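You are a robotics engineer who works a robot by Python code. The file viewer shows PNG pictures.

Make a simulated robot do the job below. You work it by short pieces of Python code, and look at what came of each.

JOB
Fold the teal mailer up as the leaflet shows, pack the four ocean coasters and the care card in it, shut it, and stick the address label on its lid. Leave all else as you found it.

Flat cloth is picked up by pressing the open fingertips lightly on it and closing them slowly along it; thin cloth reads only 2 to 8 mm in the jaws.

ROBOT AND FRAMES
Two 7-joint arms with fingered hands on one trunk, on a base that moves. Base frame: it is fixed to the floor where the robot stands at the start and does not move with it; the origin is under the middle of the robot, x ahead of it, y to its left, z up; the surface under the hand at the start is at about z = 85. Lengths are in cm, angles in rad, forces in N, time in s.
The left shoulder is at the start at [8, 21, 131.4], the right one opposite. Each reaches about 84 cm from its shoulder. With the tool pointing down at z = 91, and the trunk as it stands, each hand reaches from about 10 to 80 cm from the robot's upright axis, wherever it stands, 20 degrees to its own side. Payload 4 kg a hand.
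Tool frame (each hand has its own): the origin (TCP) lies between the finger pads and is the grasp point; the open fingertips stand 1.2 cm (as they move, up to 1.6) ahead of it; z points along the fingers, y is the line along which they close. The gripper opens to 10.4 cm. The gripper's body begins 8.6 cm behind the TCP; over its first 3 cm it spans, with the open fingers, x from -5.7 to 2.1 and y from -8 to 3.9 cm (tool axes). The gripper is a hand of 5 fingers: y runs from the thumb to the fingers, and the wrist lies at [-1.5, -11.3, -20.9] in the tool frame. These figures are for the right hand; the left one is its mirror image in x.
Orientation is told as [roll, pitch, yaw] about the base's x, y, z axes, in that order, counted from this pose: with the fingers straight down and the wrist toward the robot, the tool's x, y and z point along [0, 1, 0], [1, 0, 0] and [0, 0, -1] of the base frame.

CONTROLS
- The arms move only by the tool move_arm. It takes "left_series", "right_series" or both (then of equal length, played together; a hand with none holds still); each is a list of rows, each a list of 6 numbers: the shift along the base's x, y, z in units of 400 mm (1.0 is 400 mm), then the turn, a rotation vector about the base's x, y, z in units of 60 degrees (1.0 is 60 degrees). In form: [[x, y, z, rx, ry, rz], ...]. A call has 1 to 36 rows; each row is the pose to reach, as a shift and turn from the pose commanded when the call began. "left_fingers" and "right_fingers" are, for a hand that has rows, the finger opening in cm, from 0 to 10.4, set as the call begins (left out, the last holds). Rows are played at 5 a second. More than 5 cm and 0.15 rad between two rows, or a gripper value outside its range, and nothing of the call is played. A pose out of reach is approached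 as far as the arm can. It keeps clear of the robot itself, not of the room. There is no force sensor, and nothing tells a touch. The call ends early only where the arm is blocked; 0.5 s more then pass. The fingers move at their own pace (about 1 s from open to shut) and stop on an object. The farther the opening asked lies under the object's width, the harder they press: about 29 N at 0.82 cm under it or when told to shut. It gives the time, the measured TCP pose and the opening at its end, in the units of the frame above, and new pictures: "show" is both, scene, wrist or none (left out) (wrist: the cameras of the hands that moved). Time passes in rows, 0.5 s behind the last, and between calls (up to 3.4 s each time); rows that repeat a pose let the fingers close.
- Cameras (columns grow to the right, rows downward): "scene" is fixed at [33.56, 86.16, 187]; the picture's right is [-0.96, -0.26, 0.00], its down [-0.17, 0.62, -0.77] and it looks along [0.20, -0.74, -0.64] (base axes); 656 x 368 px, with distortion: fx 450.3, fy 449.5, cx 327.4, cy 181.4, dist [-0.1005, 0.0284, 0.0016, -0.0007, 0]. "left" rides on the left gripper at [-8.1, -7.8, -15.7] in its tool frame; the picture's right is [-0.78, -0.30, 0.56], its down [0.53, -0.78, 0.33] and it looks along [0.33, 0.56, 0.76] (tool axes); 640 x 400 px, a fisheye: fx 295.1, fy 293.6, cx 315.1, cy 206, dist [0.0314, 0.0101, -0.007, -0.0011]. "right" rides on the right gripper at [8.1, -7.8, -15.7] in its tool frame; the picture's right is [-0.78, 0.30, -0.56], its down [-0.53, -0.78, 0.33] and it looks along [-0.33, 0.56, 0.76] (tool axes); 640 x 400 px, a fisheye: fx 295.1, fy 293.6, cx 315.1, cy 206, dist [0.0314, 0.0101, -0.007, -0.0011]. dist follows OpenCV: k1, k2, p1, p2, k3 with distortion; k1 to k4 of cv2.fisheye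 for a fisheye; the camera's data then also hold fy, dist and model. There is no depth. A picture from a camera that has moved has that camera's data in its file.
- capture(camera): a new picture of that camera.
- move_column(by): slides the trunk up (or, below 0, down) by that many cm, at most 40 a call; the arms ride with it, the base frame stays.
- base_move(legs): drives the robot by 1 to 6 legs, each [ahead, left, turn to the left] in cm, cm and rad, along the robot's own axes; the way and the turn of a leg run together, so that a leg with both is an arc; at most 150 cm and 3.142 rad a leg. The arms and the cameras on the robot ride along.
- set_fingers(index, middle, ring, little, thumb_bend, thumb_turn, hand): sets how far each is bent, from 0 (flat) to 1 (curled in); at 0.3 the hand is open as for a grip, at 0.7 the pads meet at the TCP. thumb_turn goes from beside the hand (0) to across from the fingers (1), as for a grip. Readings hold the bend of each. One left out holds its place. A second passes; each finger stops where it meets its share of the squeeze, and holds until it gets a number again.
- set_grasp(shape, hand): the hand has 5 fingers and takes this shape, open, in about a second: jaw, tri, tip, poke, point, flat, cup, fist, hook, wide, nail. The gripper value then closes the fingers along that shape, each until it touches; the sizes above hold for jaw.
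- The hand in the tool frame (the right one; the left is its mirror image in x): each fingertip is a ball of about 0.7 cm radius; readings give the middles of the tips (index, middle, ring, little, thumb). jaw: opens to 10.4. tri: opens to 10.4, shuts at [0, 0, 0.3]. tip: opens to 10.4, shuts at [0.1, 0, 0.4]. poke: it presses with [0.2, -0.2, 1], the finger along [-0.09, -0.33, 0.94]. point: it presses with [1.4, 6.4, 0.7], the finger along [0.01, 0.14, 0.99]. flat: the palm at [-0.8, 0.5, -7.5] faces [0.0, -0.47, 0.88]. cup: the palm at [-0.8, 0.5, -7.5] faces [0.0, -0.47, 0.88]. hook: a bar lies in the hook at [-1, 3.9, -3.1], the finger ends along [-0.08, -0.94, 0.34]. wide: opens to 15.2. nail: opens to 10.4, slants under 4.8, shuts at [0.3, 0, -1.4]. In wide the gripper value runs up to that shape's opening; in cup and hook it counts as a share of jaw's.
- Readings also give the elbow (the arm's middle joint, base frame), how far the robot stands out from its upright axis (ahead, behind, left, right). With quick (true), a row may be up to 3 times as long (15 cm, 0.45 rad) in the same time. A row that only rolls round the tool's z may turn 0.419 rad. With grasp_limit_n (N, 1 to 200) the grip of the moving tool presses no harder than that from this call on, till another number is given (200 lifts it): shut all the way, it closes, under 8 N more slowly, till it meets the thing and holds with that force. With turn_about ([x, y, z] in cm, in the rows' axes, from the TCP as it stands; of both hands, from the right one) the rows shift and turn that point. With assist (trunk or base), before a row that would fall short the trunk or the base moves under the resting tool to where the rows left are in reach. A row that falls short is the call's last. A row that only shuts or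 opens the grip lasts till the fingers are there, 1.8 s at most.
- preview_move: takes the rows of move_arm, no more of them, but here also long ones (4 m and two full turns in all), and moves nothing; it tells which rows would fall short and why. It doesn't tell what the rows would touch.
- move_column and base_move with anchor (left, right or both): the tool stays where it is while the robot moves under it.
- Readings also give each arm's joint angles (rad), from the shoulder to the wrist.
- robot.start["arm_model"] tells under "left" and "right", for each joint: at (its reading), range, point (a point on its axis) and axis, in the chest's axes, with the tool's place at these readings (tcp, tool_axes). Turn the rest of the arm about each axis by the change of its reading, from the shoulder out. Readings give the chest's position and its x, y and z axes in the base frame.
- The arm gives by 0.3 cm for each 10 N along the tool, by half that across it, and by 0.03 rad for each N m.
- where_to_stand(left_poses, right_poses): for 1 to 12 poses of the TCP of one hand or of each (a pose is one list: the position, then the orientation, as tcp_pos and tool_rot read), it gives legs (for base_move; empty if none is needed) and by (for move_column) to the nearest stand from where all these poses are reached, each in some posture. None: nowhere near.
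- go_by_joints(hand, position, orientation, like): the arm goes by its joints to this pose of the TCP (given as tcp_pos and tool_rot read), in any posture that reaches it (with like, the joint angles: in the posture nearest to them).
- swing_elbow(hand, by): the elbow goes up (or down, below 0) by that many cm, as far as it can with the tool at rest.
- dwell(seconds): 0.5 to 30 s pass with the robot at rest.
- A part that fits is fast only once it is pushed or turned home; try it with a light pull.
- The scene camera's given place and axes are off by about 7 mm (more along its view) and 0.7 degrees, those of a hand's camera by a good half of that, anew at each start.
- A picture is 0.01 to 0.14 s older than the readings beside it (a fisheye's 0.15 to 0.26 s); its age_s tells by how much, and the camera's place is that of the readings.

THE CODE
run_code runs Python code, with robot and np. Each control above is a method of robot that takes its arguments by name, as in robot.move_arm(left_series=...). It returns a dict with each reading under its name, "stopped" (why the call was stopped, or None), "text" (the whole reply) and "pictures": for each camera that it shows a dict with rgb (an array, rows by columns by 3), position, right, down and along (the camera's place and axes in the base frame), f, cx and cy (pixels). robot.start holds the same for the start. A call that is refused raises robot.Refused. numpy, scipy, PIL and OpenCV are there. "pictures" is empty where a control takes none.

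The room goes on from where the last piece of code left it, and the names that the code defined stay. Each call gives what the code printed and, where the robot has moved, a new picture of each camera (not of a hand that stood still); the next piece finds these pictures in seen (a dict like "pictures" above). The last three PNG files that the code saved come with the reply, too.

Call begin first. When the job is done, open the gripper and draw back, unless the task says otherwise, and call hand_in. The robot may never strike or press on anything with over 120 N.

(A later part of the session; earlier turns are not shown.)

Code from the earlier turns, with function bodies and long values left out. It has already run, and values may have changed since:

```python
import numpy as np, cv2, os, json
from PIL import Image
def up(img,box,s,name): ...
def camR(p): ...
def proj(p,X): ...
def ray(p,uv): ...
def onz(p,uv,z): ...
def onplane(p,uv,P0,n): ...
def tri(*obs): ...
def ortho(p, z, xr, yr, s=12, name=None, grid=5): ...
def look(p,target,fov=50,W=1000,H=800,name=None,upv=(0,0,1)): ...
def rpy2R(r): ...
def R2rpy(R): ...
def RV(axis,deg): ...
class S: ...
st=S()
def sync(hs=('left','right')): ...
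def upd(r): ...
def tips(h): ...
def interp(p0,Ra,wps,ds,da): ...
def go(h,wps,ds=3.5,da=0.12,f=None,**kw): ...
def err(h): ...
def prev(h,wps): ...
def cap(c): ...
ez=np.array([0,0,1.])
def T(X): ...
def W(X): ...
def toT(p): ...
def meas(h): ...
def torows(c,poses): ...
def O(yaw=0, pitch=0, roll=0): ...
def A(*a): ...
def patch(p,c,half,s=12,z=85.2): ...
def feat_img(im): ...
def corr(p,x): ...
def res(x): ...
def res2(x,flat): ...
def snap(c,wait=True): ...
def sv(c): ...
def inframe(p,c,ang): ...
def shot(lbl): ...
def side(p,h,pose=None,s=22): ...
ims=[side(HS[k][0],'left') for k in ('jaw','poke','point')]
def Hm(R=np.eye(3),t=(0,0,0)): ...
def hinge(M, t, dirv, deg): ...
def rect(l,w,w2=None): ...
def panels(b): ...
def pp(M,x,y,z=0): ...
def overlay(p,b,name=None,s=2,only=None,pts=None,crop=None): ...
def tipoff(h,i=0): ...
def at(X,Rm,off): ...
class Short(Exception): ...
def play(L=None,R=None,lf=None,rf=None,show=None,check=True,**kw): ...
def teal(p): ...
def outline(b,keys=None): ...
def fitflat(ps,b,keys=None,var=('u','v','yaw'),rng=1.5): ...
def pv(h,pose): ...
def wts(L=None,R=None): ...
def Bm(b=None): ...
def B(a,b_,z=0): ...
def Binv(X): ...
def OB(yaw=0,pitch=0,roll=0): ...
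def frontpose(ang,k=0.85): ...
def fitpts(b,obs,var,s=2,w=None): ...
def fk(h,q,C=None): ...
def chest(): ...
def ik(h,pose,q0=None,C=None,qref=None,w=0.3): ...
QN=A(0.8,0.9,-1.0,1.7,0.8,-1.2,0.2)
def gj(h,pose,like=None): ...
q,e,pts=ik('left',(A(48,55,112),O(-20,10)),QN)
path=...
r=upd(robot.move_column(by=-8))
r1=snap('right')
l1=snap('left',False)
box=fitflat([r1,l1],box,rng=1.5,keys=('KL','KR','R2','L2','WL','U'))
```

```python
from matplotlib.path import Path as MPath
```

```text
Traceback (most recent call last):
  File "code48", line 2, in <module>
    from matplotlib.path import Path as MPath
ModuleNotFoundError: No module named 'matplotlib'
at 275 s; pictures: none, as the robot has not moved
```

```python
MCP=np.array([[1.3,3.0,-7.5],[-0.9,3.0,-7.5],[-2.9,2.6,-7.9],[-4.6,1.7,-8.5]])
TIPS={'jaw':[[.55,5.87,.3],[-1.11,5.89,.44],[-2.82,5.91,0],[-4.31,5.68,-1.9],[0,-5.88,.26]],
 'poke':[[.19,.1,.3],[-.85,-.4,-4.7],[-2.47,-.7,-5.54],[-3.8,-.9,-6.15],[.65,-.3,-4.1]],
 'point':[[1.42,6.34,0],[-.95,-.68,-5.73],[-2.55,-1,-6.18],[-3.79,-1.03,-6.57],[1.75,3.08,-2.72]],
 'long':[[1.15,9.59,-2.5],[-.95,-.68,-5.73],[-2.55,-1,-6.18],[-3.79,-1.03,-6.57],[1.75,3.08,-2.72]],
 'shut':[[.6,.7,.4],[-1.1,.7,.4],[-2.7,.8,0],[-4.2,1,-1.2],[0,-.8,.3]]}
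def seg(a,b,r0,r1,lab):
    n=max(2,int(np.linalg.norm(b-a)/0.7)+1);return [(a+(b-a)*s,r0+(r1-r0)*s,lab) for s in np.linspace(0,1,n)]
def two(base,tip,l1,l2,out):
    d=tip-base;L=np.linalg.norm(d);u=d/L
    if L>=l1+l2: return base+u*l1*L/(l1+l2)
    x=(l1*l1-l2*l2+L*L)/(2*L);n=out-(out@u)*u;n/=np.linalg.norm(n);return base+u*x+n*np.sqrt(max(l1*l1-x*x,0))
def handmodel(tp):
    tp=np.array(tp,float);S_=[]
    for i,nm in enumerate(('index','middle','ring','little')):
        L=np.linalg.norm(tp[i]-MCP[i]);l1=4.7 if i<3 else 4.2;l2=np.interp(L,[4,7.5],[3.2,3.9])
        pip=two(MCP[i],tp[i],l1,l2,A(0,1,.45) if tp[i][1]<7 else A(0,.3,-1))
        dip=two(pip,tp[i],2.5,1.45,A(0,.6,1) if tp[i][2]<-1 and tp[i][1]<4 else A(0,1,-.1))
        S_+=seg(MCP[i],pip,1.0,.85,nm)+seg(pip,dip,.8,.78,nm)+seg(dip,tp[i],.75,.75,nm+'_tip')
        S_+=seg(MCP[i],A(-1.5+(MCP[i][0]+1.6)*.6,-5.5,-11.8),1.15,1.8,'palm')
    tb=A(.8,-2.3,-8.7);t=tp[4];L=np.linalg.norm(t-tb)
    ip=two(tb,t,np.interp(L,[5,9.5],[6.6,7.8]),1.8,A(0,-1,.6)) if L>6 else A(.8,-1.4,-2.2)
    m=two(tb,ip,4.2,3.8,A(0,-1,0))
    S_+=seg(tb,m,1.5,1.15,'thumb')+seg(m,ip,1.0,.85,'thumb')+seg(ip,t,.8,.78,'thumb_tip')
    S_+=seg(A(-1.5,-6.2,-13.8),A(-1.5,-11.3,-20.9),3.2,4.0,'wrist')+seg(A(2,-9,-18),A(8.6,-8.3,-16.6),1.2,2.3,'cam')
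    return np.array([s[0] for s in S_]),np.array([s[1] for s in S_]),[s[2] for s in S_]
def curtips(h):
    t=np.array(st.r[h+'_fingertips'],float)
    if h=='left':t[:,0]*=-1
    return t
def spheres(h,pose,tp):
    C,r,l=handmodel(TIPS[tp] if isinstance(tp,str) else tp);C=C.copy()
    if h=='left':C[:,0]*=-1
    return pose[0]+C@pose[1].T,r,l
def pdist(M,poly,C):
    l=(C-M[:3,3])@M[:3,:3];P=np.array(poly,float);Q=np.roll(P,-1,0);xy=l[:,None,:2]
    d=Q-P;t=np.clip(((xy-P)*d).sum(-1)/(d*d).sum(-1),0,1);e=np.linalg.norm(xy-(P+t[...,None]*d),axis=-1).min(1)
    cr=((P[:,1]>xy[...,1])!=(Q[:,1]>xy[...,1]))&(xy[...,0]<P[:,0]+(xy[...,1]-P[:,1])*d[:,0]/(d[:,1]+1e-12))
    e=np.where(cr.sum(1)%2==1,0,e);return np.hypot(e,l[:,2]+0.1)-0.1
def tabled(C):
    def bx(lo,hi): return np.linalg.norm(np.maximum(np.maximum(A(*lo)-C,C-A(*hi)),0),axis=1)
    return np.minimum(bx((46.8,-62,80),(98.5,50,86.2)),bx((46.6,-68,0),(99,56.4,85)))
def clr(h,pose,tp,b,thr=1.0,pr=True):
    C,r,l=spheres(h,pose,tp);out={};l=np.array(l)
    ds={k:pdist(M,poly,C)-r for k,(M,poly) in panels(b).items()};ds['table']=tabled(C)-r
    ds['leaflet']=pdist(Hm(np.array([[.494,0,.869],[0,1,0],[-.869,0,.494]]).T,(76.5,-2.2,86.3)),rect(30.6,21.2),C)-r
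    for k,d in ds.items():
        for nm in set(l[d<thr]): out[k+':'+str(nm)]=round(float(d[l==nm].min()),1)
    return out
def hh(pL,tL,pR,tR):
    a=spheres('left',pL,tL);b_=spheres('right',pR,tR);d=np.linalg.norm(a[0][:,None]-b_[0],axis=-1)-a[1][:,None]-b_[1]
    i,j=np.unravel_index(d.argmin(),d.shape);return round(float(d.min()),1),a[2][i],b_[2][j]
def toff(h,tp,i=0):
    t=A(*(TIPS[tp] if isinstance(tp,str) else tp)[i])
    if h=='left':t[0]*=-1
    return t
# holding pose: right jaw across the base, leaning toward the robot
for yaw,roll in ((90,30),(70,25),(60,20)):
    oH=RV(Bm()[:3,1],-roll)@OB(yaw)
    tp=np.array(TIPS['jaw']);mid=(tp[0]+tp[4])/2
    ax=oH@(tp[0]-tp[4]);oH=RV(np.cross(ax,ez),-np.degrees(np.arcsin(ax[2]/np.linalg.norm(ax))))@oH
    pH=at(B(-2.0,-2.5,0.8),oH,mid)
    print(yaw,roll,[Binv(pH[0]+oH@t) for t in tp[[0,4]]],clr('right',pH,'jaw',{**box,'K':117}),pv('right',pH))
for yaw in (-90,-70):
    o=OB(yaw,15)
    for th in (0,40,80,110):
        X=B(6.7+15*np.cos(np.radians(th))+.9*np.sin(np.radians(th)),14,15*np.sin(np.radians(th))-.9*np.cos(np.radians(th))-.2)
        ps=at(X,o,toff('left','long'));print(yaw,th,clr('left',ps,'long',{**box,'K':th}),pv('left',ps))
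```

```text
90 30 [array([-2.23,  3.38,  0.8 ]), array([-1.77, -8.38,  0.8 ])] {'base:thumb_tip': 0.0, 'base:middle_tip': 0.8, 'base:index_tip': 0.0, 'table:thumb_tip': 0.2, 'table:middle_tip': 1.0, 'table:index_tip': 0.2} every row is in reach
70 25 [array([-0.39,  3.16,  0.8 ]), array([-3.61, -8.16,  0.8 ])] {'base:thumb_tip': 0.0, 'base:middle_tip': 0.6, 'base:index_tip': 0.0, 'K:little': 0.3, 'K:little_tip': 0.3, 'D:little': 0.2, 'D:palm': 0.5, 'D:little_tip': 0.3, 'table:thumb_tip': 0.2, 'table:middle_tip': 0.8, 'table:index_tip': 0.2} every row is in reach
60 20 [array([0.57, 2.79, 0.8 ]), array([-4.57, -7.79,  0.8 ])] {'base:thumb_tip': 0.0, 'base:middle_tip': 0.4, 'base:index_tip': 0.0, 'K:little': -0.6, 'K:ring': 1.0, 'K:little_tip': -0.6, 'D:little': -0.9, 'D:palm': -0.4, 'D:ring': 1.0, 'D:little_tip': -0.2, 'table:thumb_tip': 0.2, 'table:middle_tip': 0.6, 'table:index_tip': 0.2} every row is in reach
-90 0 {'WL:index_tip': -0.7, 'WL:index': -0.7} left hand would fall short: row 1 (row 1: joint 4 at its end (1 is at the shoulder); short by 3.6 cm and 0.122 rad; the last pose is in reach with the trunk moved by -20.0 cm; with assist the robot looks for a place from which the rows are in reach)
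-90 40 {'WL:index_tip': -0.8, 'WL:index': -0.8} every row is in reach
-90 80 {'WL:index_tip': -0.2, 'WL:index': -0.4} every row is in reach
-90 110 {'WL:index_tip': -0.1, 'WL:index': 0.2} every row is in reach
-70 0 {'WL:index_tip': -0.7, 'WL:index': -0.7} every row is in reach
-70 40 {'WL:index_tip': -0.7, 'WL:index': -0.7} every row is in reach
-70 80 {'WL:index_tip': -0.5, 'WL:index': -0.9} every row is in reach
-70 110 {'WL:index_tip': -0.1, 'WL:index': -0.2} every row is in reach
at 275 s; pictures: scene
```

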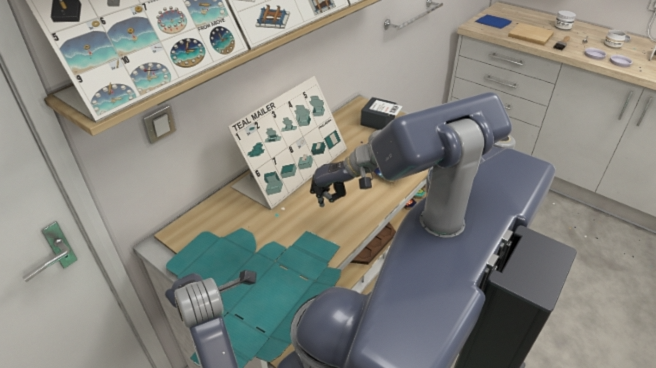

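```python
def holdpose(yaw,roll,a,b_,z=0.8):
    oH=RV(Bm()[:3,1],-roll)@OB(yaw)
    tp=np.array(TIPS['jaw']);mid=(tp[0]+tp[4])/2
    ax=oH@(tp[0]-tp[4]);oH=RV(np.cross(ax,ez),-np.degrees(np.arcsin(ax[2]/np.linalg.norm(ax))))@oH
    return at(B(a,b_,z),oH,mid)
pH=holdpose(88,35,-3,-2.5);print(clr('right',pH,'jaw',{**box,'K':118,'D':12},2),pv('right',pH))
def lidpose(th,r=12.5,b_=13.0,gap=1.1):
    t=np.radians(th);o=OB(np.interp(th,[0,70],[-72,-92]),np.interp(th,[0,90],[25,15]))
    return at(B(6.7+r*np.cos(t)+gap*np.sin(t),b_,r*np.sin(t)-gap*np.cos(t)-.1),o,toff('left','long'))
def lp(th): return lidpose(th,b_=np.interp(th,[0,40],[13.6,12.3]),r=np.interp(th,[0,40],[13.5,12.]),gap=np.interp(th,[0,70],[1.3,1.0]))
for th in (-4,0,20,40,60,80,100,122):
    ps=lp(th);print(th,Binv(ps[0]+ps[1]@toff('left','long')),clr('left',ps,'long',{**box,'K':max(th,0)},.8),pv('left',ps)[:150],hh(ps,'long',pH,'jaw'))
```

```text
{'base:index': 1.1, 'base:thumb_tip': 0.0, 'base:middle_tip': 0.9, 'base:index_tip': 0.0, 'base:thumb': 1.3, 'R:thumb_tip': 1.3, 'D:little': 1.7, 'D:palm': 1.6, 'table:index': 1.3, 'table:thumb_tip': 0.2, 'table:middle_tip': 1.1, 'table:index_tip': 0.2, 'table:thumb': 1.5} every row is in reach
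-4 [20.08 13.6  -2.34] {'WL:index_tip': 0.4, 'WL:index': -0.0} every row is in reach (22.0, 'index', 'ring_tip')
0 [20.2 13.6 -1.4] {'WL:index_tip': -0.5, 'WL:index': -0.9} every row is in reach (22.0, 'index', 'ring_tip')
20 [19.1  12.95  3.12] {'WL:index_tip': -0.7, 'WL:index': -0.7} every row is in reach (20.3, 'index_tip', 'ring_tip')
40 [16.62 12.3   6.75] {'WL:index_tip': -0.6, 'WL:index': -0.7} every row is in reach (17.9, 'index_tip', 'little_tip')
60 [13.6  12.3   9.77] {'WL:index_tip': -0.4, 'WL:index': -0.9} every row is in reach (15.8, 'index_tip', 'little_tip')
80 [ 9.77 12.3  11.54] {'WL:index_tip': -0.1, 'WL:index': -0.4} every row is in reach (13.6, 'index_tip', 'little_tip')
100 [ 5.6  12.3  11.89] {'WL:index_tip': 0.0, 'WL:index': 0.2} every row is in reach (11.1, 'index_tip', 'little')
122 [ 1.19 12.3  10.61] {'WL:index_tip': -0.0, 'WL:index': 0.6} every row is in reach (8.9, 'index_tip', 'little')
at 275 s; pictures: scene
```

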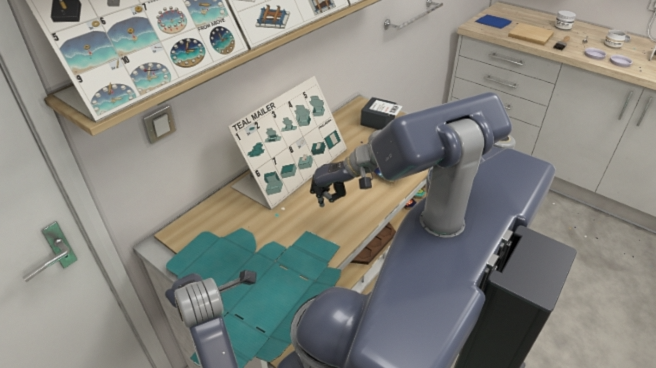

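```python
def shape(h,s,wait=0.5):
    if s=='long':
        upd(robot.set_grasp(shape='point',hand=h));upd(robot.set_fingers(index=0.0,hand=h))
    else: upd(robot.set_grasp(shape=s,hand=h))
    upd(robot.dwell(seconds=wait))
def lift(ps,dz): return (ps[0]+A(0,0,dz),ps[1])
shape('right','jaw');shape('left','long');print(curtips('left'))
go('right',[lift(pH,10),lift(pH,2)]);
for dz in (0.6,0.2,-0.1,-0.4):
    go('right',lift(pH,dz),ds=.5);e=err('right');print(dz,e[0],[Binv(t) for t in tips('right')[[0,4]]])
ps=lp(-4)
go('left',[(ps[0]+A(-2,8,10),ps[1]),(ps[0]+A(-2,7,0),ps[1])]);go('left',ps,ds=1.5);print(err('left'),T(st.r['left_elbow']),T(st.r['right_elbow']))
play(L=[lp(t) for t in np.arange(-2,61,3)]);print(err('left'))
r1=snap('right');l1=snap('left',False)
Image.fromarray(np.vstack([overlay(r1,{**box,'K':55,'D':8},pts=tips('left')[:1]),overlay(l1,{**box,'K':55,'D':8})])).save('a.png')
```

```text
[[ 1.14  9.58 -2.51]
 [-1.06 -0.77 -5.75]
 [-2.46 -1.15 -5.92]
 [-3.7  -1.08 -6.41]
 [ 1.79  3.09 -2.47]]
0.6 [-0.1  -0.06 -0.01] [array([-3.15,  3.22,  1.45]), array([-3.09, -8.58,  1.42])]
0.2 [ 0.02 -0.07 -0.2 ] [array([-3.03,  3.2 ,  0.86]), array([-2.97, -8.6 ,  0.83])]
-0.1 [-0.01 -0.09  0.  ] [array([-3.07,  3.18,  0.76]), array([-3.03, -8.65,  0.89])]
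-0.4 [-0.07 -0.08  0.23] [array([-3.11,  3.21,  0.67]), array([-3.1 , -8.67,  0.78])]
Traceback (most recent call last):
  File "code51", line 13, in <module>
    go('left',[(ps[0]+A(-2,8,10),ps[1]),(ps[0]+A(-2,7,0),ps[1])]);go('left',ps,ds=1.5);print(err('left'),T(st.r['left_elbow']),T(st.r['right_elbow']))
    ~~^^^^^^^^^^^^^^^^^^^^^^^^^^^^^^^^^^^^^^^^^^^^^^^^^^^^^^^^^^^
  File "code4", line 52, in go
    r=play(L=s,lf=f,**kw) if h=='left' else play(R=s,rf=f,**kw)
      ~~~~^^^^^^^^^^^^^^^
  File "code23", line 13, in play
    if 'fall short' in t: raise Short(t)
                          ^^^^^^^^^^^^^^
Short: left hand would fall short: row 11 (row 11: joint 4 at its end (1 is at the shoulder); short by 1.9 cm and 0.0 rad; the last pose is in reach with the trunk moved by -15.0 cm; with assist the robot looks for a place from which the rows are in reach)
left fingertips at the last pose, as now bent (base frame): [[90.3, 33.5, 84.0], [92.3, 44.2, 82.5], [93.7, 44.7, 82.5], [95.0, 44.9, 82.9], [89.6, 39.3, 81.2]]
at 287 s; pictures: scene, right
```

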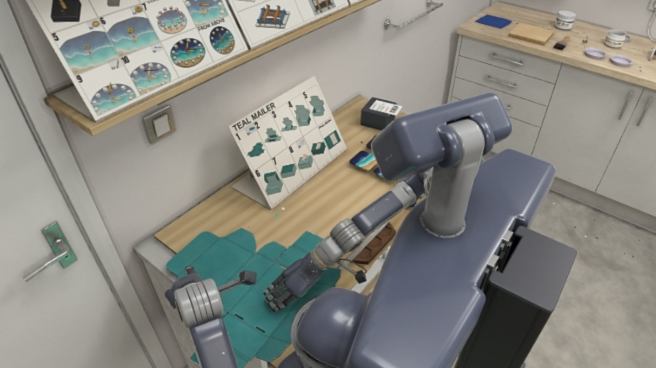

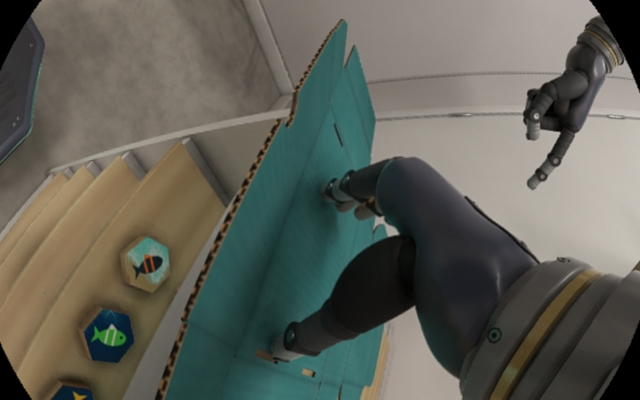

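```python
print(T(st.r['right_elbow']),st.r['right_joint angles'])
go('left',lift(st.cmd['left'],4))
r=upd(robot.move_column(by=-6,anchor='right'));sync(['left']);print(err('right'),T(st.r['right_elbow']),st.r['right_joint angles'])
ps=lp(-4)
go('left',[(ps[0]+A(-1.5,4.5,10),ps[1]),(ps[0]+A(-1.5,4.5,0),ps[1])]);go('left',ps,ds=1.5);print(err('left'),T(st.r['left_elbow']),T(st.r['right_elbow']))
play(L=[lp(t) for t in np.arange(-2,61,3)]);print(err('left'))
s1=snap('scene');l1=snap('left',False)
Image.fromarray(np.vstack([overlay(s1,{**box,'K':55,'D':8},s=4,pts=tips('left')[:1],crop=(110,168,430,368)),overlay(l1,{**box,'K':55,'D':8})])).save('a.png')
```

```text
[ 33.78  -0.95 109.83] [0.915, 1.063, -2.087, 1.972, 0.471, -0.534, -0.293]
(array([-0.03,  0.09,  0.23]), array([ 0.13,  0.08, -0.17])) [ 36.15  -1.92 108.37] [0.869, 1.22, -1.962, 2.098, 0.616, -0.628, -0.243]
(array([-0.11, -0.06, -0.  ]), array([ 0.13,  0.17, -0.  ])) [35.39 76.63 96.7 ] [ 36.03  -1.47 108.28]
(array([ 0.12, -0.04,  0.  ]), array([-0.27,  0.24,  0.54]))
at 300 s; pictures: scene, right, left, a.png
```

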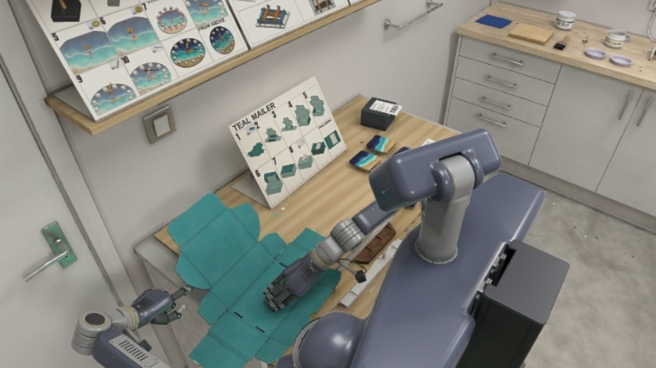

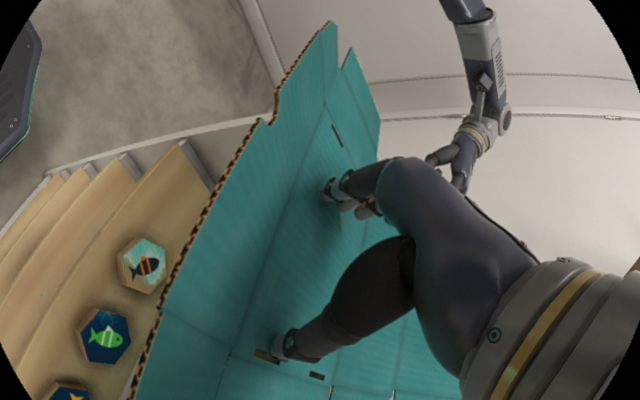

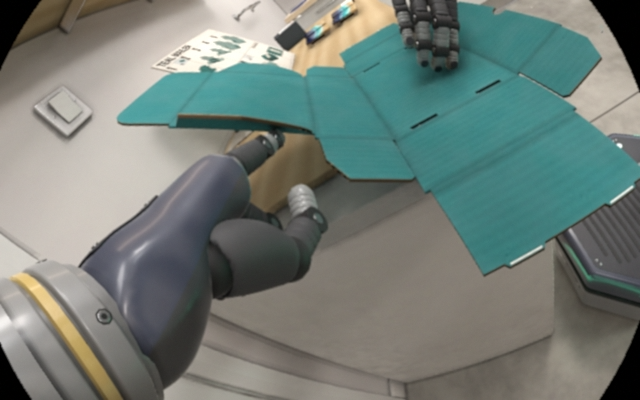

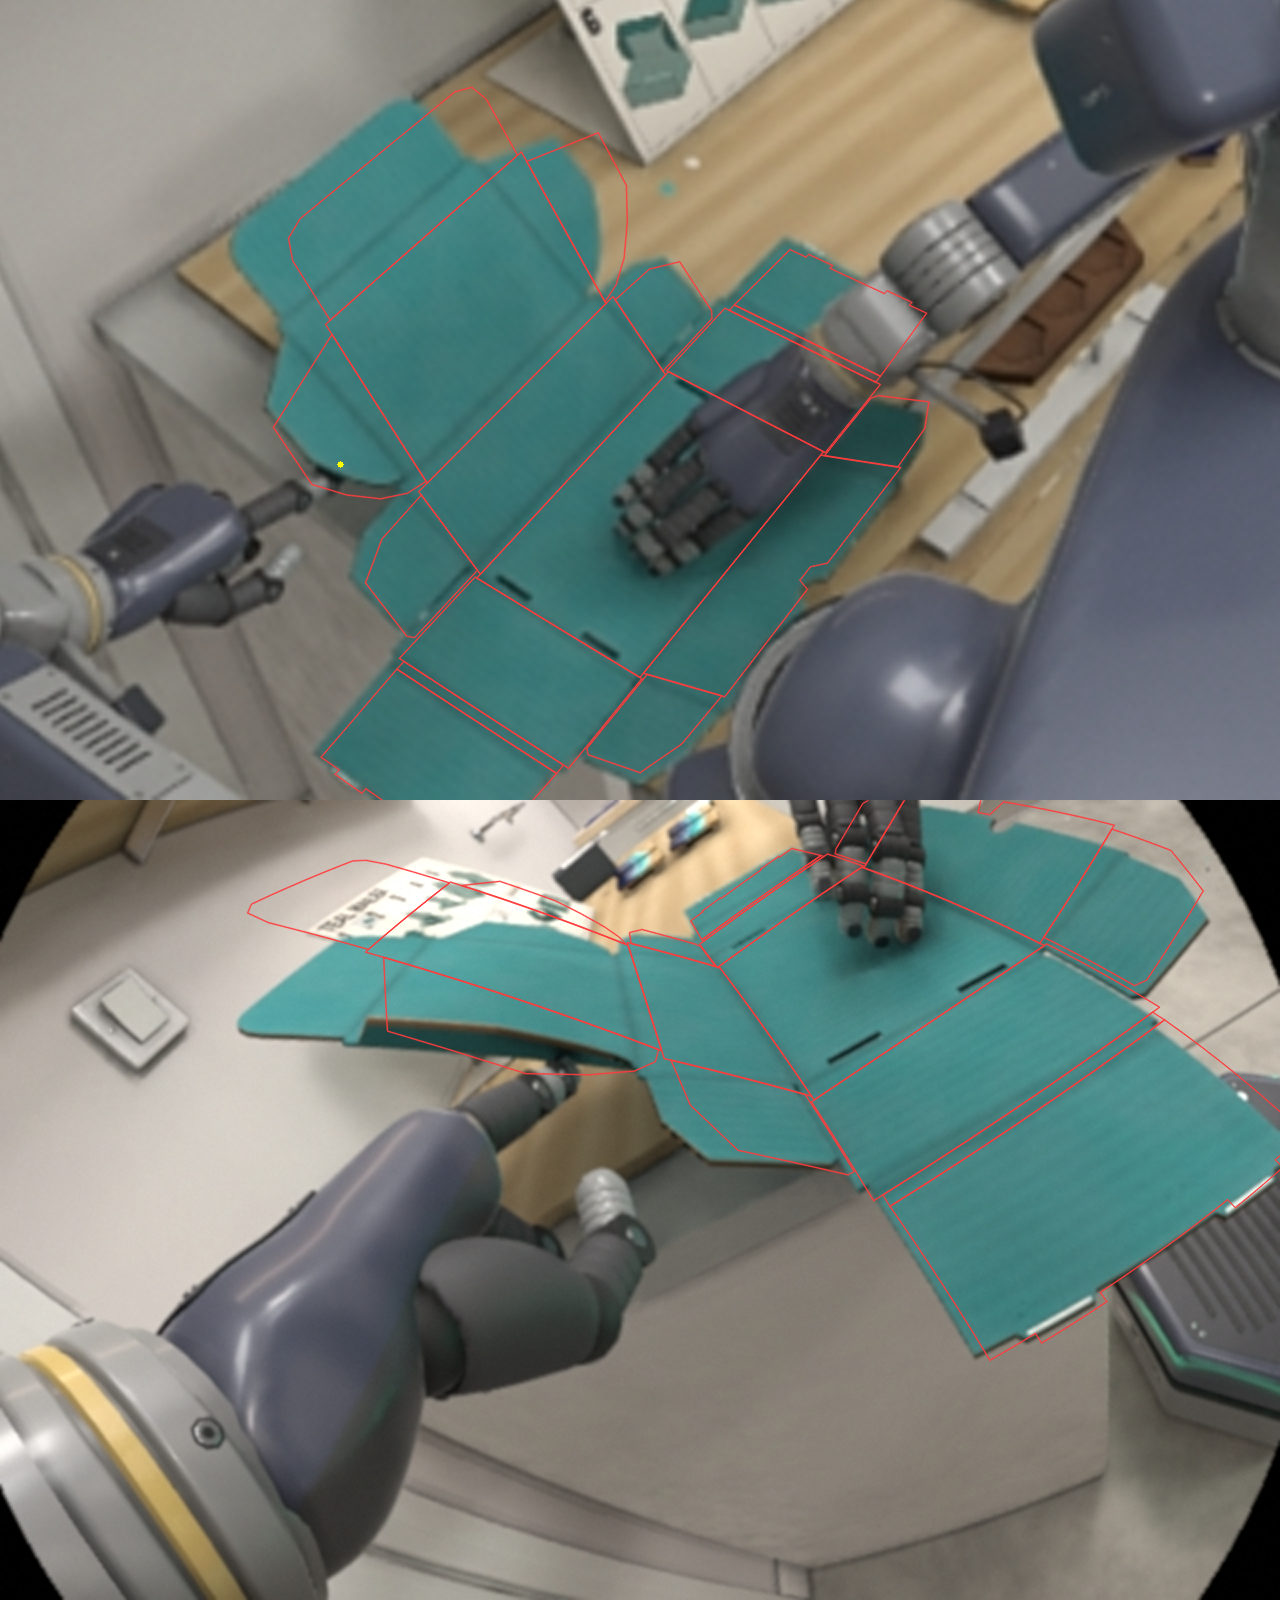

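```python
def sc(x,y): return ((x+440+.5)/2-.5,(y+672+.5)/2-.5)
ob=[(l1,'base',(3.55,9.75),(854,247)),(l1,'base',(-3.55,9.75),(982,177)),(l1,'base',(3.55,-9.75),(748,137)),
    (l1,'D',(13.1,9.25),(346,242)),(l1,'K',(7.2,10.05),(640,278)),(l1,'K',(7.2,-10.05),(617,152)),(l1,'U',(5.9,8.3),(240,226)),(l1,'WL',(6.35,-10.3),(367,221)),
    (s1,'D',(13.1,9.25),sc(279,322)),(s1,'D',(13.1,-9.25),sc(472,160)),(s1,'K',(7.2,-10.05),sc(592,292)),(s1,'WL',(6.35,-5.7),sc(266,407)),(l1,'F',(7.15,-10.05),(1130,54))]
box=fitpts({**box,'K':46,'D':3,'WL':25},ob,('u','v','yaw','K','D','WL','U','F'))
print(Binv(tips('left')[0]))
for th,b_ in ((60,12.3),(57,10),(57,8),(80,8),(100,8),(118,8)):
    ps=lidpose(th,r=11,b_=b_,gap=1.0);print(th,b_,clr('left',ps,'long',{**box,'K':th-4,'D':8,'WL':20},.8),pv('left',ps)[:150],hh(ps,'long',pH,'jaw'))
```

```text
{'u': 54.35, 'v': 43.58, 'yaw': 5.15, 'K': 51.98, 'D': -3.02, 'WL': 32.32, 'U': 2.13, 'F': 13.82} [ 9.8  4.1  6.2  1.   4.4  1.3  1.2  1.   2.2  3.2  2.4 20.   2.5]
[13.73 12.34  8.87]
60 12.3 {'WL:index_tip': 0.7, 'WL:index': 0.7} every row is in reach (15.9, 'index_tip', 'little_tip')
57 10 {'D:index_tip': 0.2, 'WL:index_tip': -0.1, 'WL:index': -0.2} every row is in reach (15.1, 'index_tip', 'little_tip')
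57 8 {'D:index_tip': -0.7, 'D:index': -0.7, 'WL:index_tip': -0.5, 'WL:palm': 0.2, 'WL:index': -0.8} every row is in reach (14.3, 'index_tip', 'little_tip')
80 8 {'D:index_tip': -0.3, 'D:index': -0.3, 'WL:index_tip': -0.2, 'WL:index': -0.3} every row is in reach (11.4, 'index_tip', 'little_tip')
100 8 {'D:index_tip': -0.2, 'D:index': 0.0, 'WL:index_tip': 0.2, 'WL:index': 0.1} every row is in reach (8.7, 'index_tip', 'little')
118 8 {'D:index_tip': -0.2, 'D:index': 0.3, 'WL:thumb_tip': 0.5, 'WL:index_tip': 0.4, 'WL:index': 0.4} every row is in reach (6.1, 'index_tip', 'little')
at 304 s; pictures: scene
```

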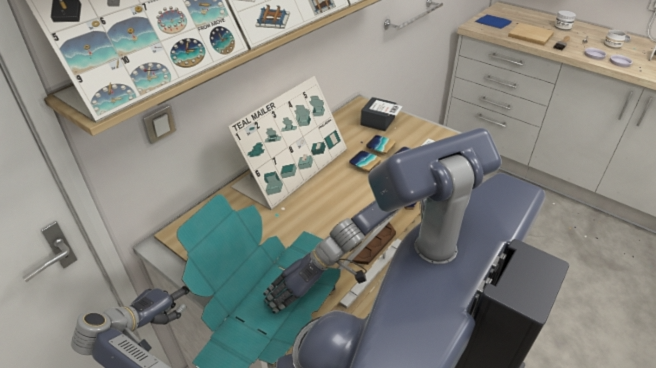

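```python
s2=snap('scene');l2=snap('left',False);r2=snap('right',False)
print(err('right'),[Binv(t) for t in tips('right')[[0,4]]])
Image.fromarray(np.vstack([overlay(s2,box,s=4,pts=tips('left')[:1],crop=(110,168,430,368)),overlay(l2,box)])).save('a.png')
overlay(r2,box,'b.png')
```

```text
(array([-0.09,  0.06,  0.25]), array([-0.04,  0.07,  0.11])) [array([-3.93,  3.24,  0.68]), array([-3.74, -8.56,  0.84])]
at 308 s; pictures: scene, a.png, b.png
```

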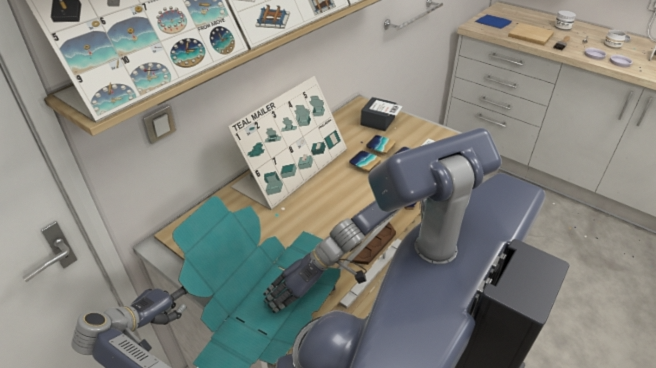

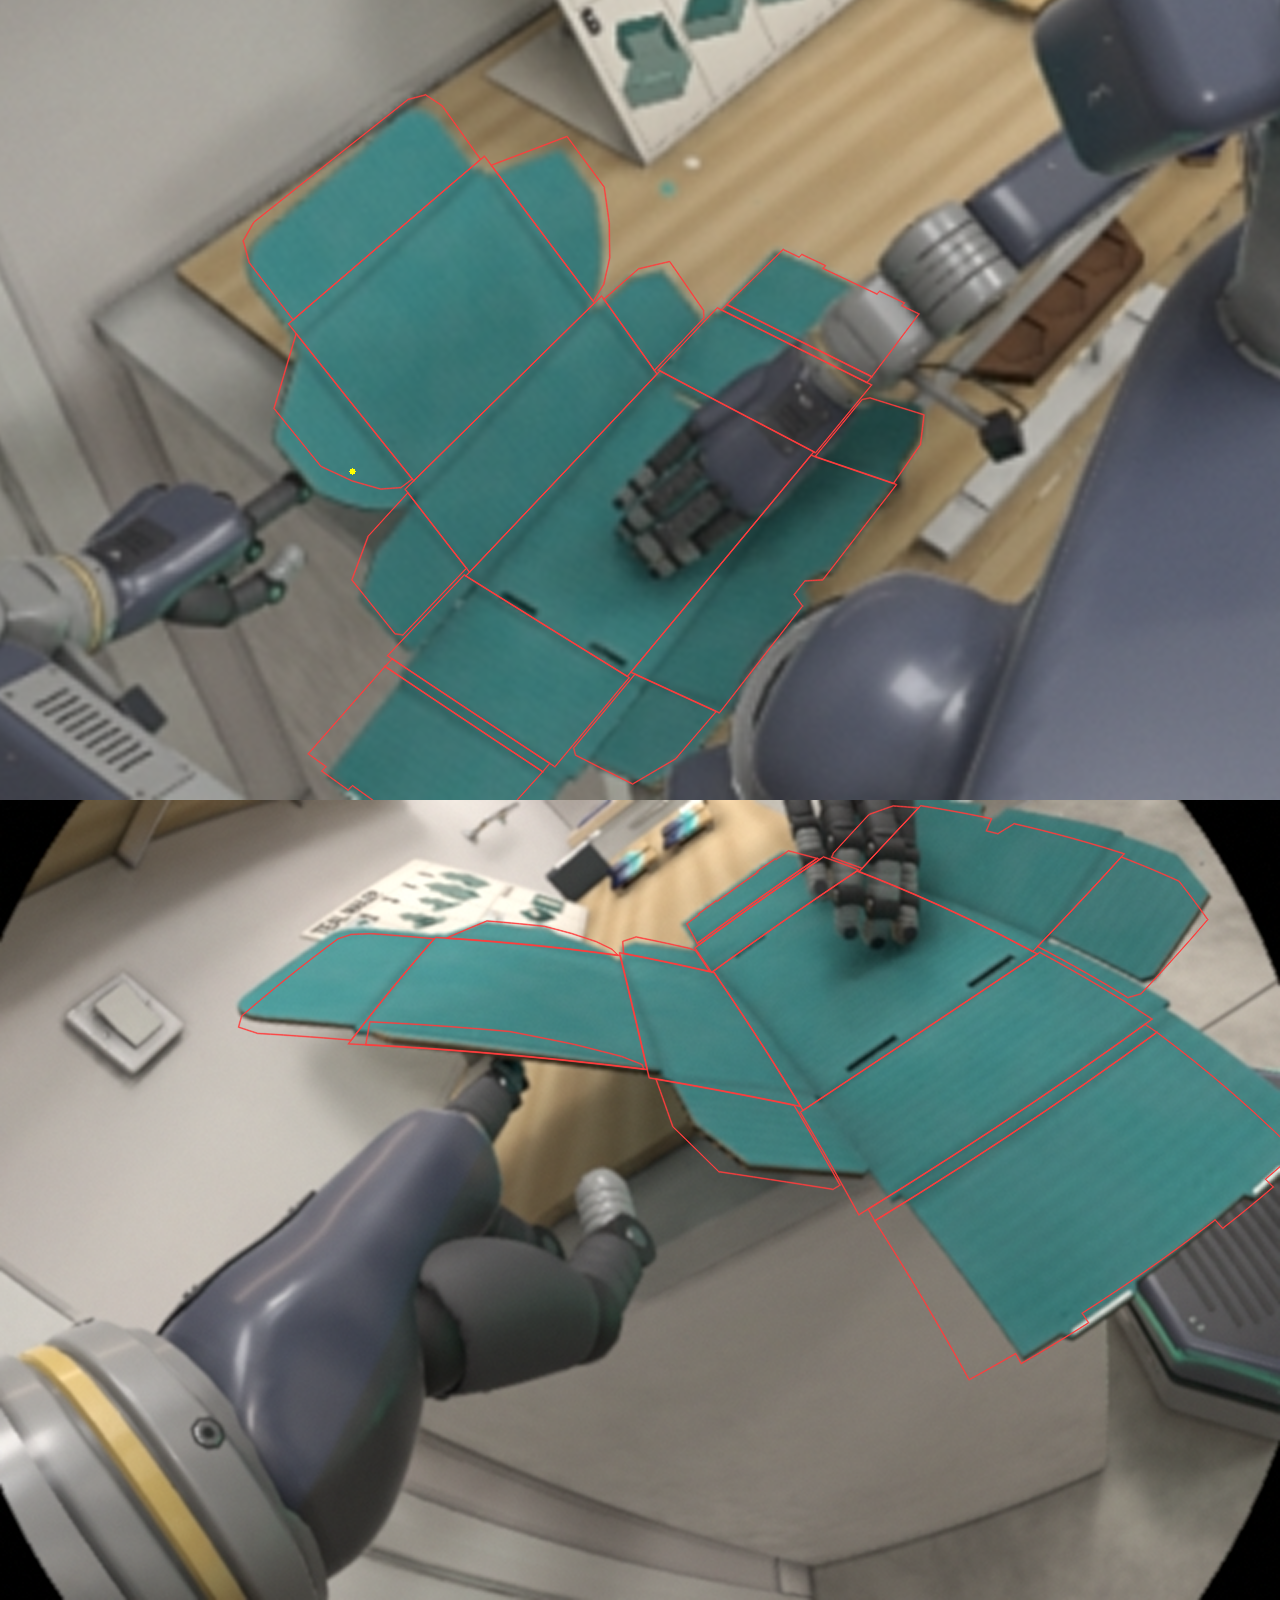

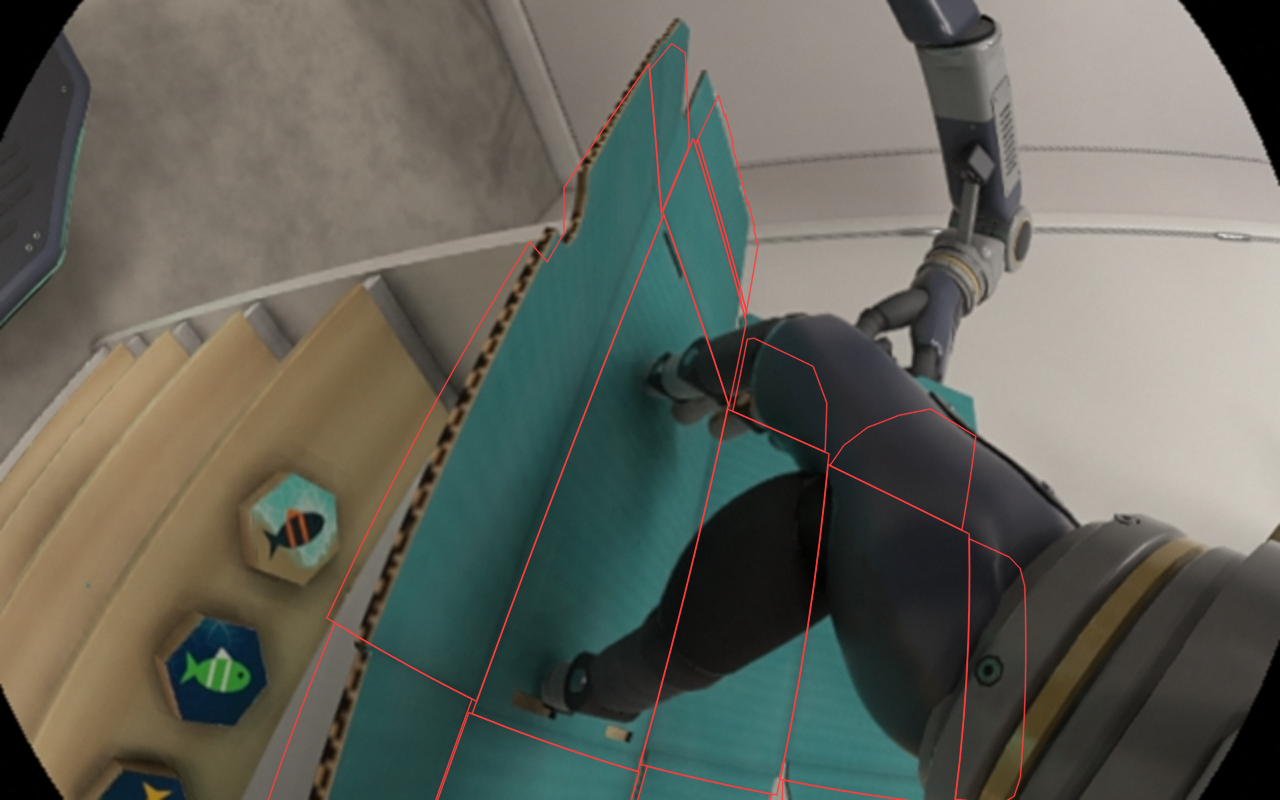

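```python
ob=[(l2,'base',(3.55,9.75),(871,254)),(l2,'base',(-3.55,9.75),(991,171)),(l2,'base',(3.55,-9.75),(750,145)),(r2,'base',(3.55,-9.75),(619,733)),(r2,'base',(-3.55,-9.75),(533,706)),(r2,'base',(-3.55,9.75),(673,255)),
    (l2,'D',(13.1,9.25),(354,232)),(l2,'K',(7.2,10.05),(662,276)),(l2,'K',(7.2,-10.05),(622,152)),(l2,'U',(5.9,8.3),(239,210)),
    (s2,'D',(13.1,9.25),sc(289,328)),(s2,'D',(13.1,-9.25),sc(484,168)),(s2,'WL',(6.35,-5.7),sc(273,437)),(l2,'F',(7.15,-10.05),(1122,34)),(r2,'F',(7.15,10.05),(360,645))]
box=fitpts({**box,'F':25},ob,('u','v','yaw','K','D','WL','F'))
go('right',lift(pH,-0.7),ds=.5);print(err('right'))
play(L=interp(*st.cmd['left'],[lidpose(58,r=11.5,b_=10.3,gap=1.4),lidpose(62,r=11,b_=8.5,gap=1.4)],0.7,.1)+[lidpose(t,r=10.5,b_=8.2,gap=1.2) for t in np.arange(65,96,3)])
print(err('left'),err('right'))
s2=snap('scene');l2=snap('left',False);r2=snap('right',False)
bb={**box,'K':92,'D':3,'WL':10}
Image.fromarray(np.vstack([overlay(s2,bb,s=4,pts=tips('left')[:1],crop=(110,168,430,368)),overlay(l2,bb)])).save('a.png')
```

```text
{'u': 53.79, 'v': 43.71, 'yaw': 6.75, 'K': 50.06, 'D': 1.3, 'WL': -74.73, 'F': 21.46} [2.  1.8 1.8 4.1 2.4 4.1 0.7 1.2 1.4 1.3 1.9 1.5 7.6 1.7 0.4]
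(array([-0.18,  0.03,  0.34]), array([ 0.03, -0.04,  0.17]))
(array([-0.05,  0.09,  0.01]), array([-0.01, -0.06,  0.19])) (array([-0.08,  0.04,  0.39]), array([ 0.43, -0.01,  0.45]))
at 316 s; pictures: scene, left, a.png
```

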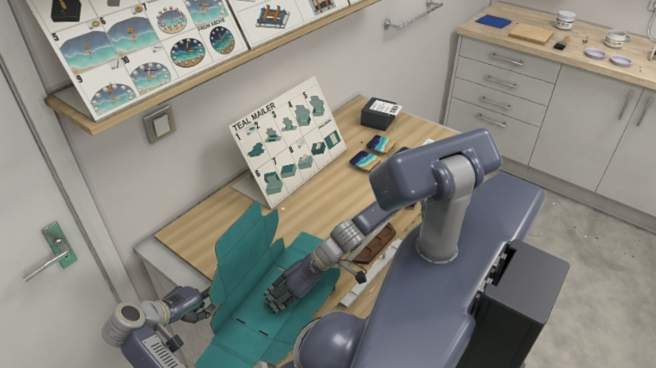

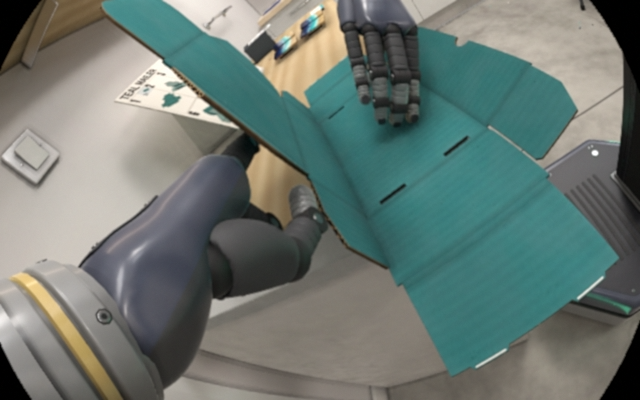

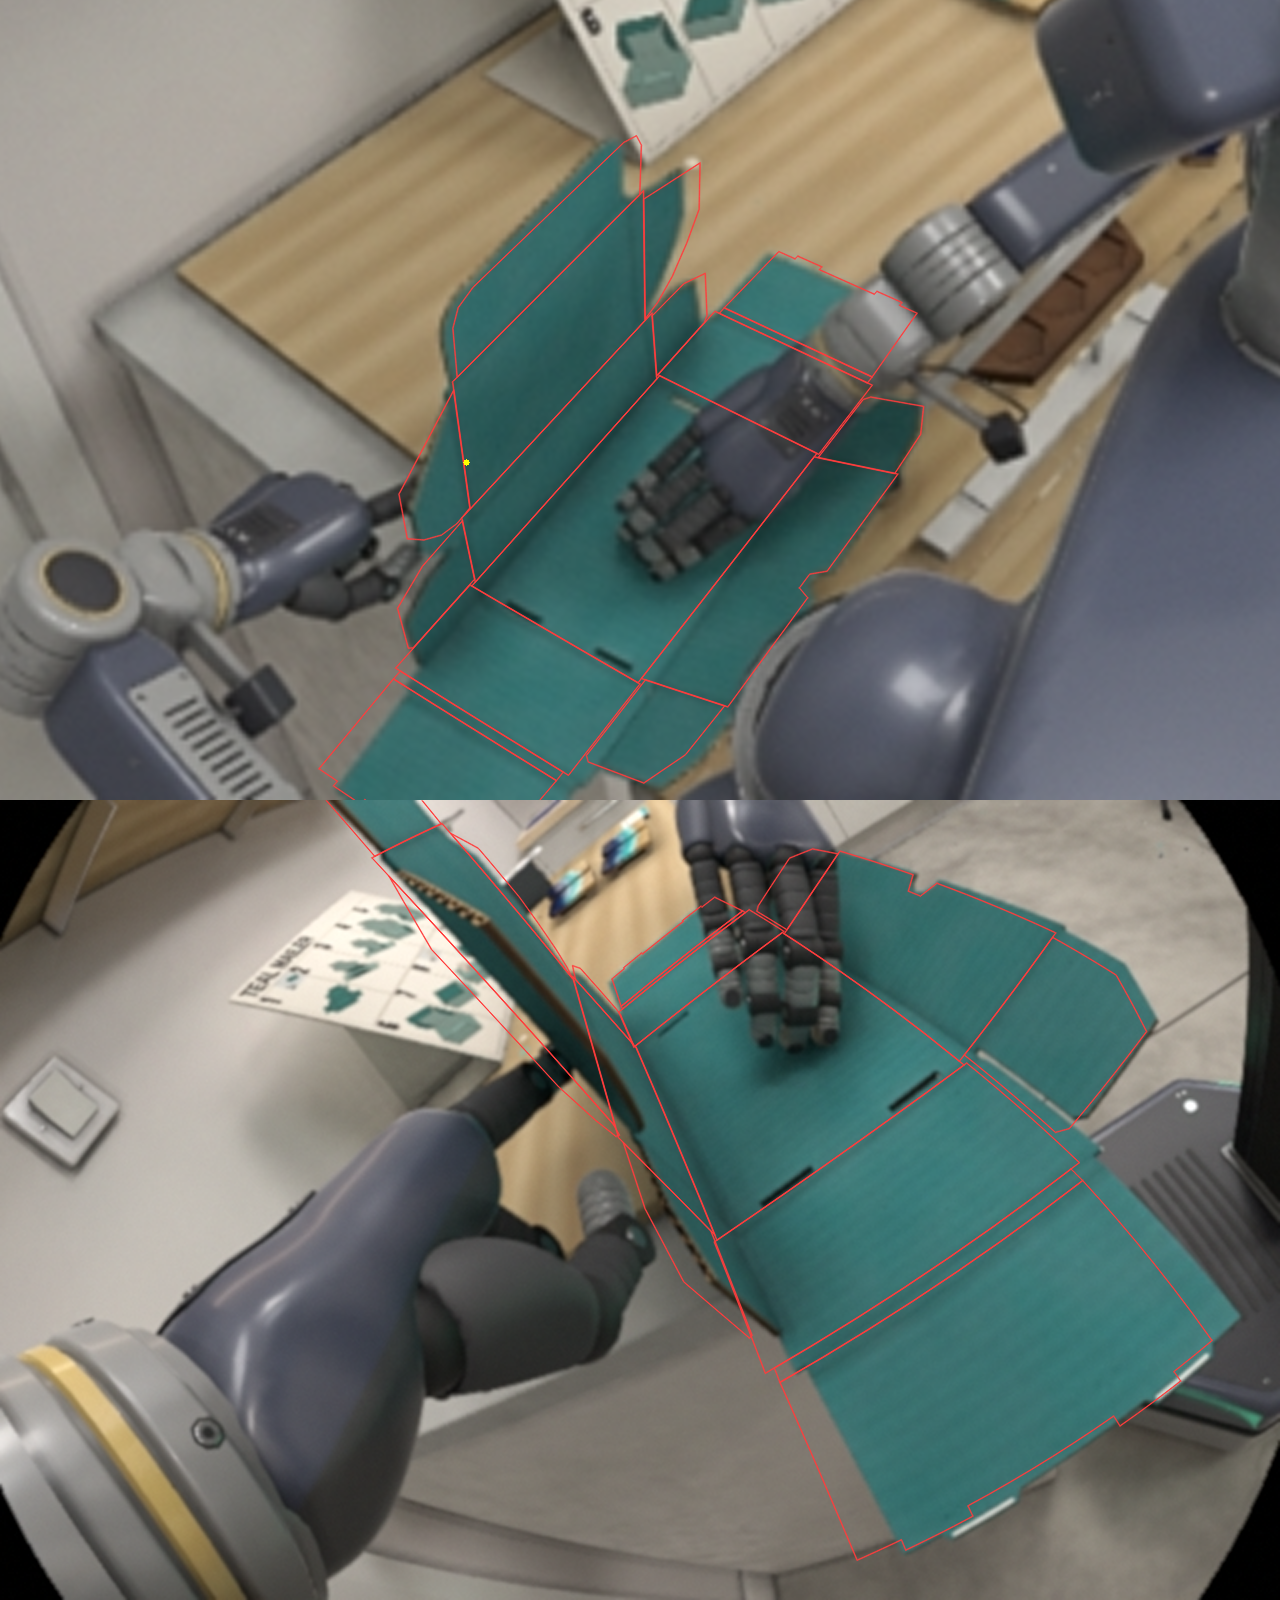

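```python
ob=[(l2,'base',(3.55,9.75),(787,386)),(l2,'base',(-3.55,9.75),(914,291)),(l2,'base',(3.55,-9.75),(674,223)),
    (l2,'D',(13.1,9.25),(383,61)),(l2,'K',(7.2,-10.05),(577,192)),(l2,'WL',(6.35,-10.3),(488,120)),
    (s2,'D',(13.1,-9.25),sc(628,198)),(s2,'WR',(6.35,10.3),sc(682,171)),(l2,'F',(7.15,-10.05),(1064,128)),(l2,'L2',(7,-6.15),(903,750)),(l2,'L2',(7,6.15),(1240,518))]
box=fitpts({**box,'K':90,'D':3,'WL':20},ob,('u','v','yaw','K','D','WL','F'))
print(Binv(tips('left')[0]))
def lidpose2(th,r=10,b_=7.8,gap=1.1):
    t=np.radians(th);o=OB(-97,15)
    return at(B(6.7+r*np.cos(t)+gap*np.sin(t),b_,r*np.sin(t)-gap*np.cos(t)-.1),o,toff('left','long'))
for th in (92,105,119):
    ps=lidpose2(th);print(th,clr('left',ps,'long',{**box,'K':th-2,'D':8,'WL':15},.8),pv('left',ps)[:150],clr('right',st.cmd['right'],'jaw',{**box,'K':th-2,'D':8,'WL':15},1))
```

```text
{'u': 53.33, 'v': 43.9, 'yaw': 8.65, 'K': 80.48, 'D': 18.55, 'WL': 20.72, 'F': 18.79} [0.6 0.6 0.4 2.9 9.2 0.3 1.8 2.  1.5 3.2 2. ]
[ 7.76  7.64 10.25]
92 {'D:index_tip': 0.2, 'D:index': 0.4, 'WL:index_tip': 0.5, 'WL:index': 0.5} every row is in reach {'base:index': 0.4, 'base:thumb_tip': -0.7, 'base:middle_tip': 0.2, 'base:index_tip': -0.7, 'base:thumb': 0.6, 'R:thumb_tip': 0.6, 'table:index': 0.6, 'table:thumb_tip': -0.5, 'table:middle_tip': 0.4, 'table:index_tip': -0.5, 'table:thumb': 0.8}
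105 {'KL:thumb_tip': 0.8, 'KL:thumb': 0.7, 'D:index_tip': 0.2, 'D:index': 0.6, 'WL:index_tip': 0.8, 'WL:index': 0.7} every row is in reach {'base:index': 0.4, 'base:thumb_tip': -0.7, 'base:middle_tip': 0.2, 'base:index_tip': -0.7, 'base:thumb': 0.6, 'R:thumb_tip': 0.6, 'table:index': 0.6, 'table:thumb_tip': -0.5, 'table:middle_tip': 0.4, 'table:index_tip': -0.5, 'table:thumb': 0.8}
119 {'KL:thumb': 0.8, 'D:index_tip': 0.1} every row is in reach {'base:index': 0.4, 'base:thumb_tip': -0.7, 'base:middle_tip': 0.2, 'base:index_tip': -0.7, 'base:thumb': 0.6, 'R:thumb_tip': 0.6, 'table:index': 0.6, 'table:thumb_tip': -0.5, 'table:middle_tip': 0.4, 'table:index_tip': -0.5, 'table:thumb': 0.8}
at 319 s; pictures: scene, left
```

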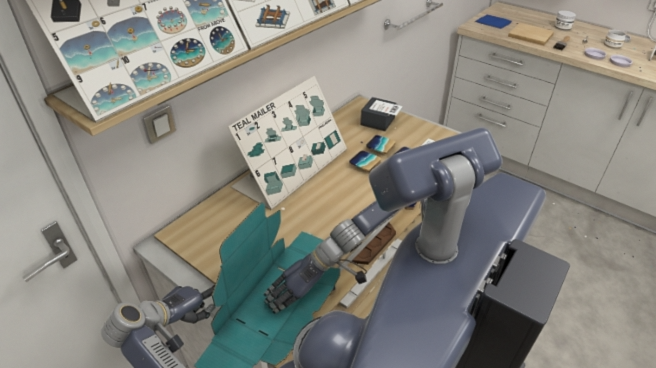

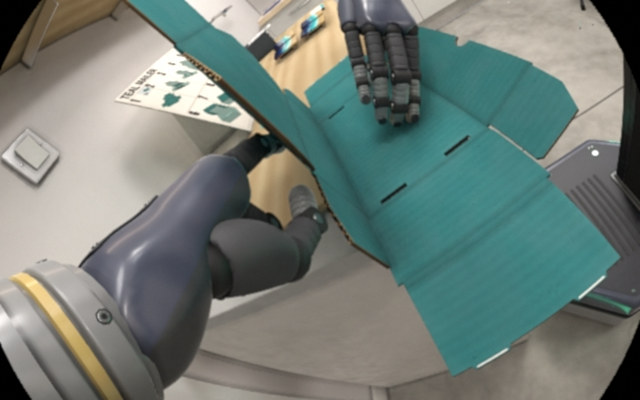

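```python
seq=[]
for i in range(8):
    r=robot.capture(camera='left');seq.append((r['time_s'],r['pictures']['left']['rgb']))
print([t for t,_ in seq])
ims=[cv2.resize(np.ascontiguousarray(im[0:280,90:450]),None,fx=1.1,fy=1.1) for t,im in seq]
Image.fromarray(np.vstack([np.hstack(ims[:4]),np.hstack(ims[4:])])).save('a.png')
```

```text
Traceback (most recent call last):
  File "code57", line 4, in <module>
    r=robot.capture(camera='left');seq.append((r['time_s'],r['pictures']['left']['rgb']))
                                               ~^^^^^^^^^^
KeyError: 'time_s'
at 321 s; pictures: none, as the robot has not moved
```

```python
seq=[]
for i in range(8):
    r=robot.capture(camera='left');seq.append(r['pictures']['left']['rgb'])
    if i>=4: upd(robot.dwell(seconds=0.5))
ims=[cv2.resize(np.ascontiguousarray(im[0:280,90:450]),None,fx=1.1,fy=1.1) for im in seq]
Image.fromarray(np.vstack([np.hstack(ims[:4]),np.hstack(ims[4:])])).save('a.png')
```

```text
at 329 s; pictures: scene, left, a.png
```

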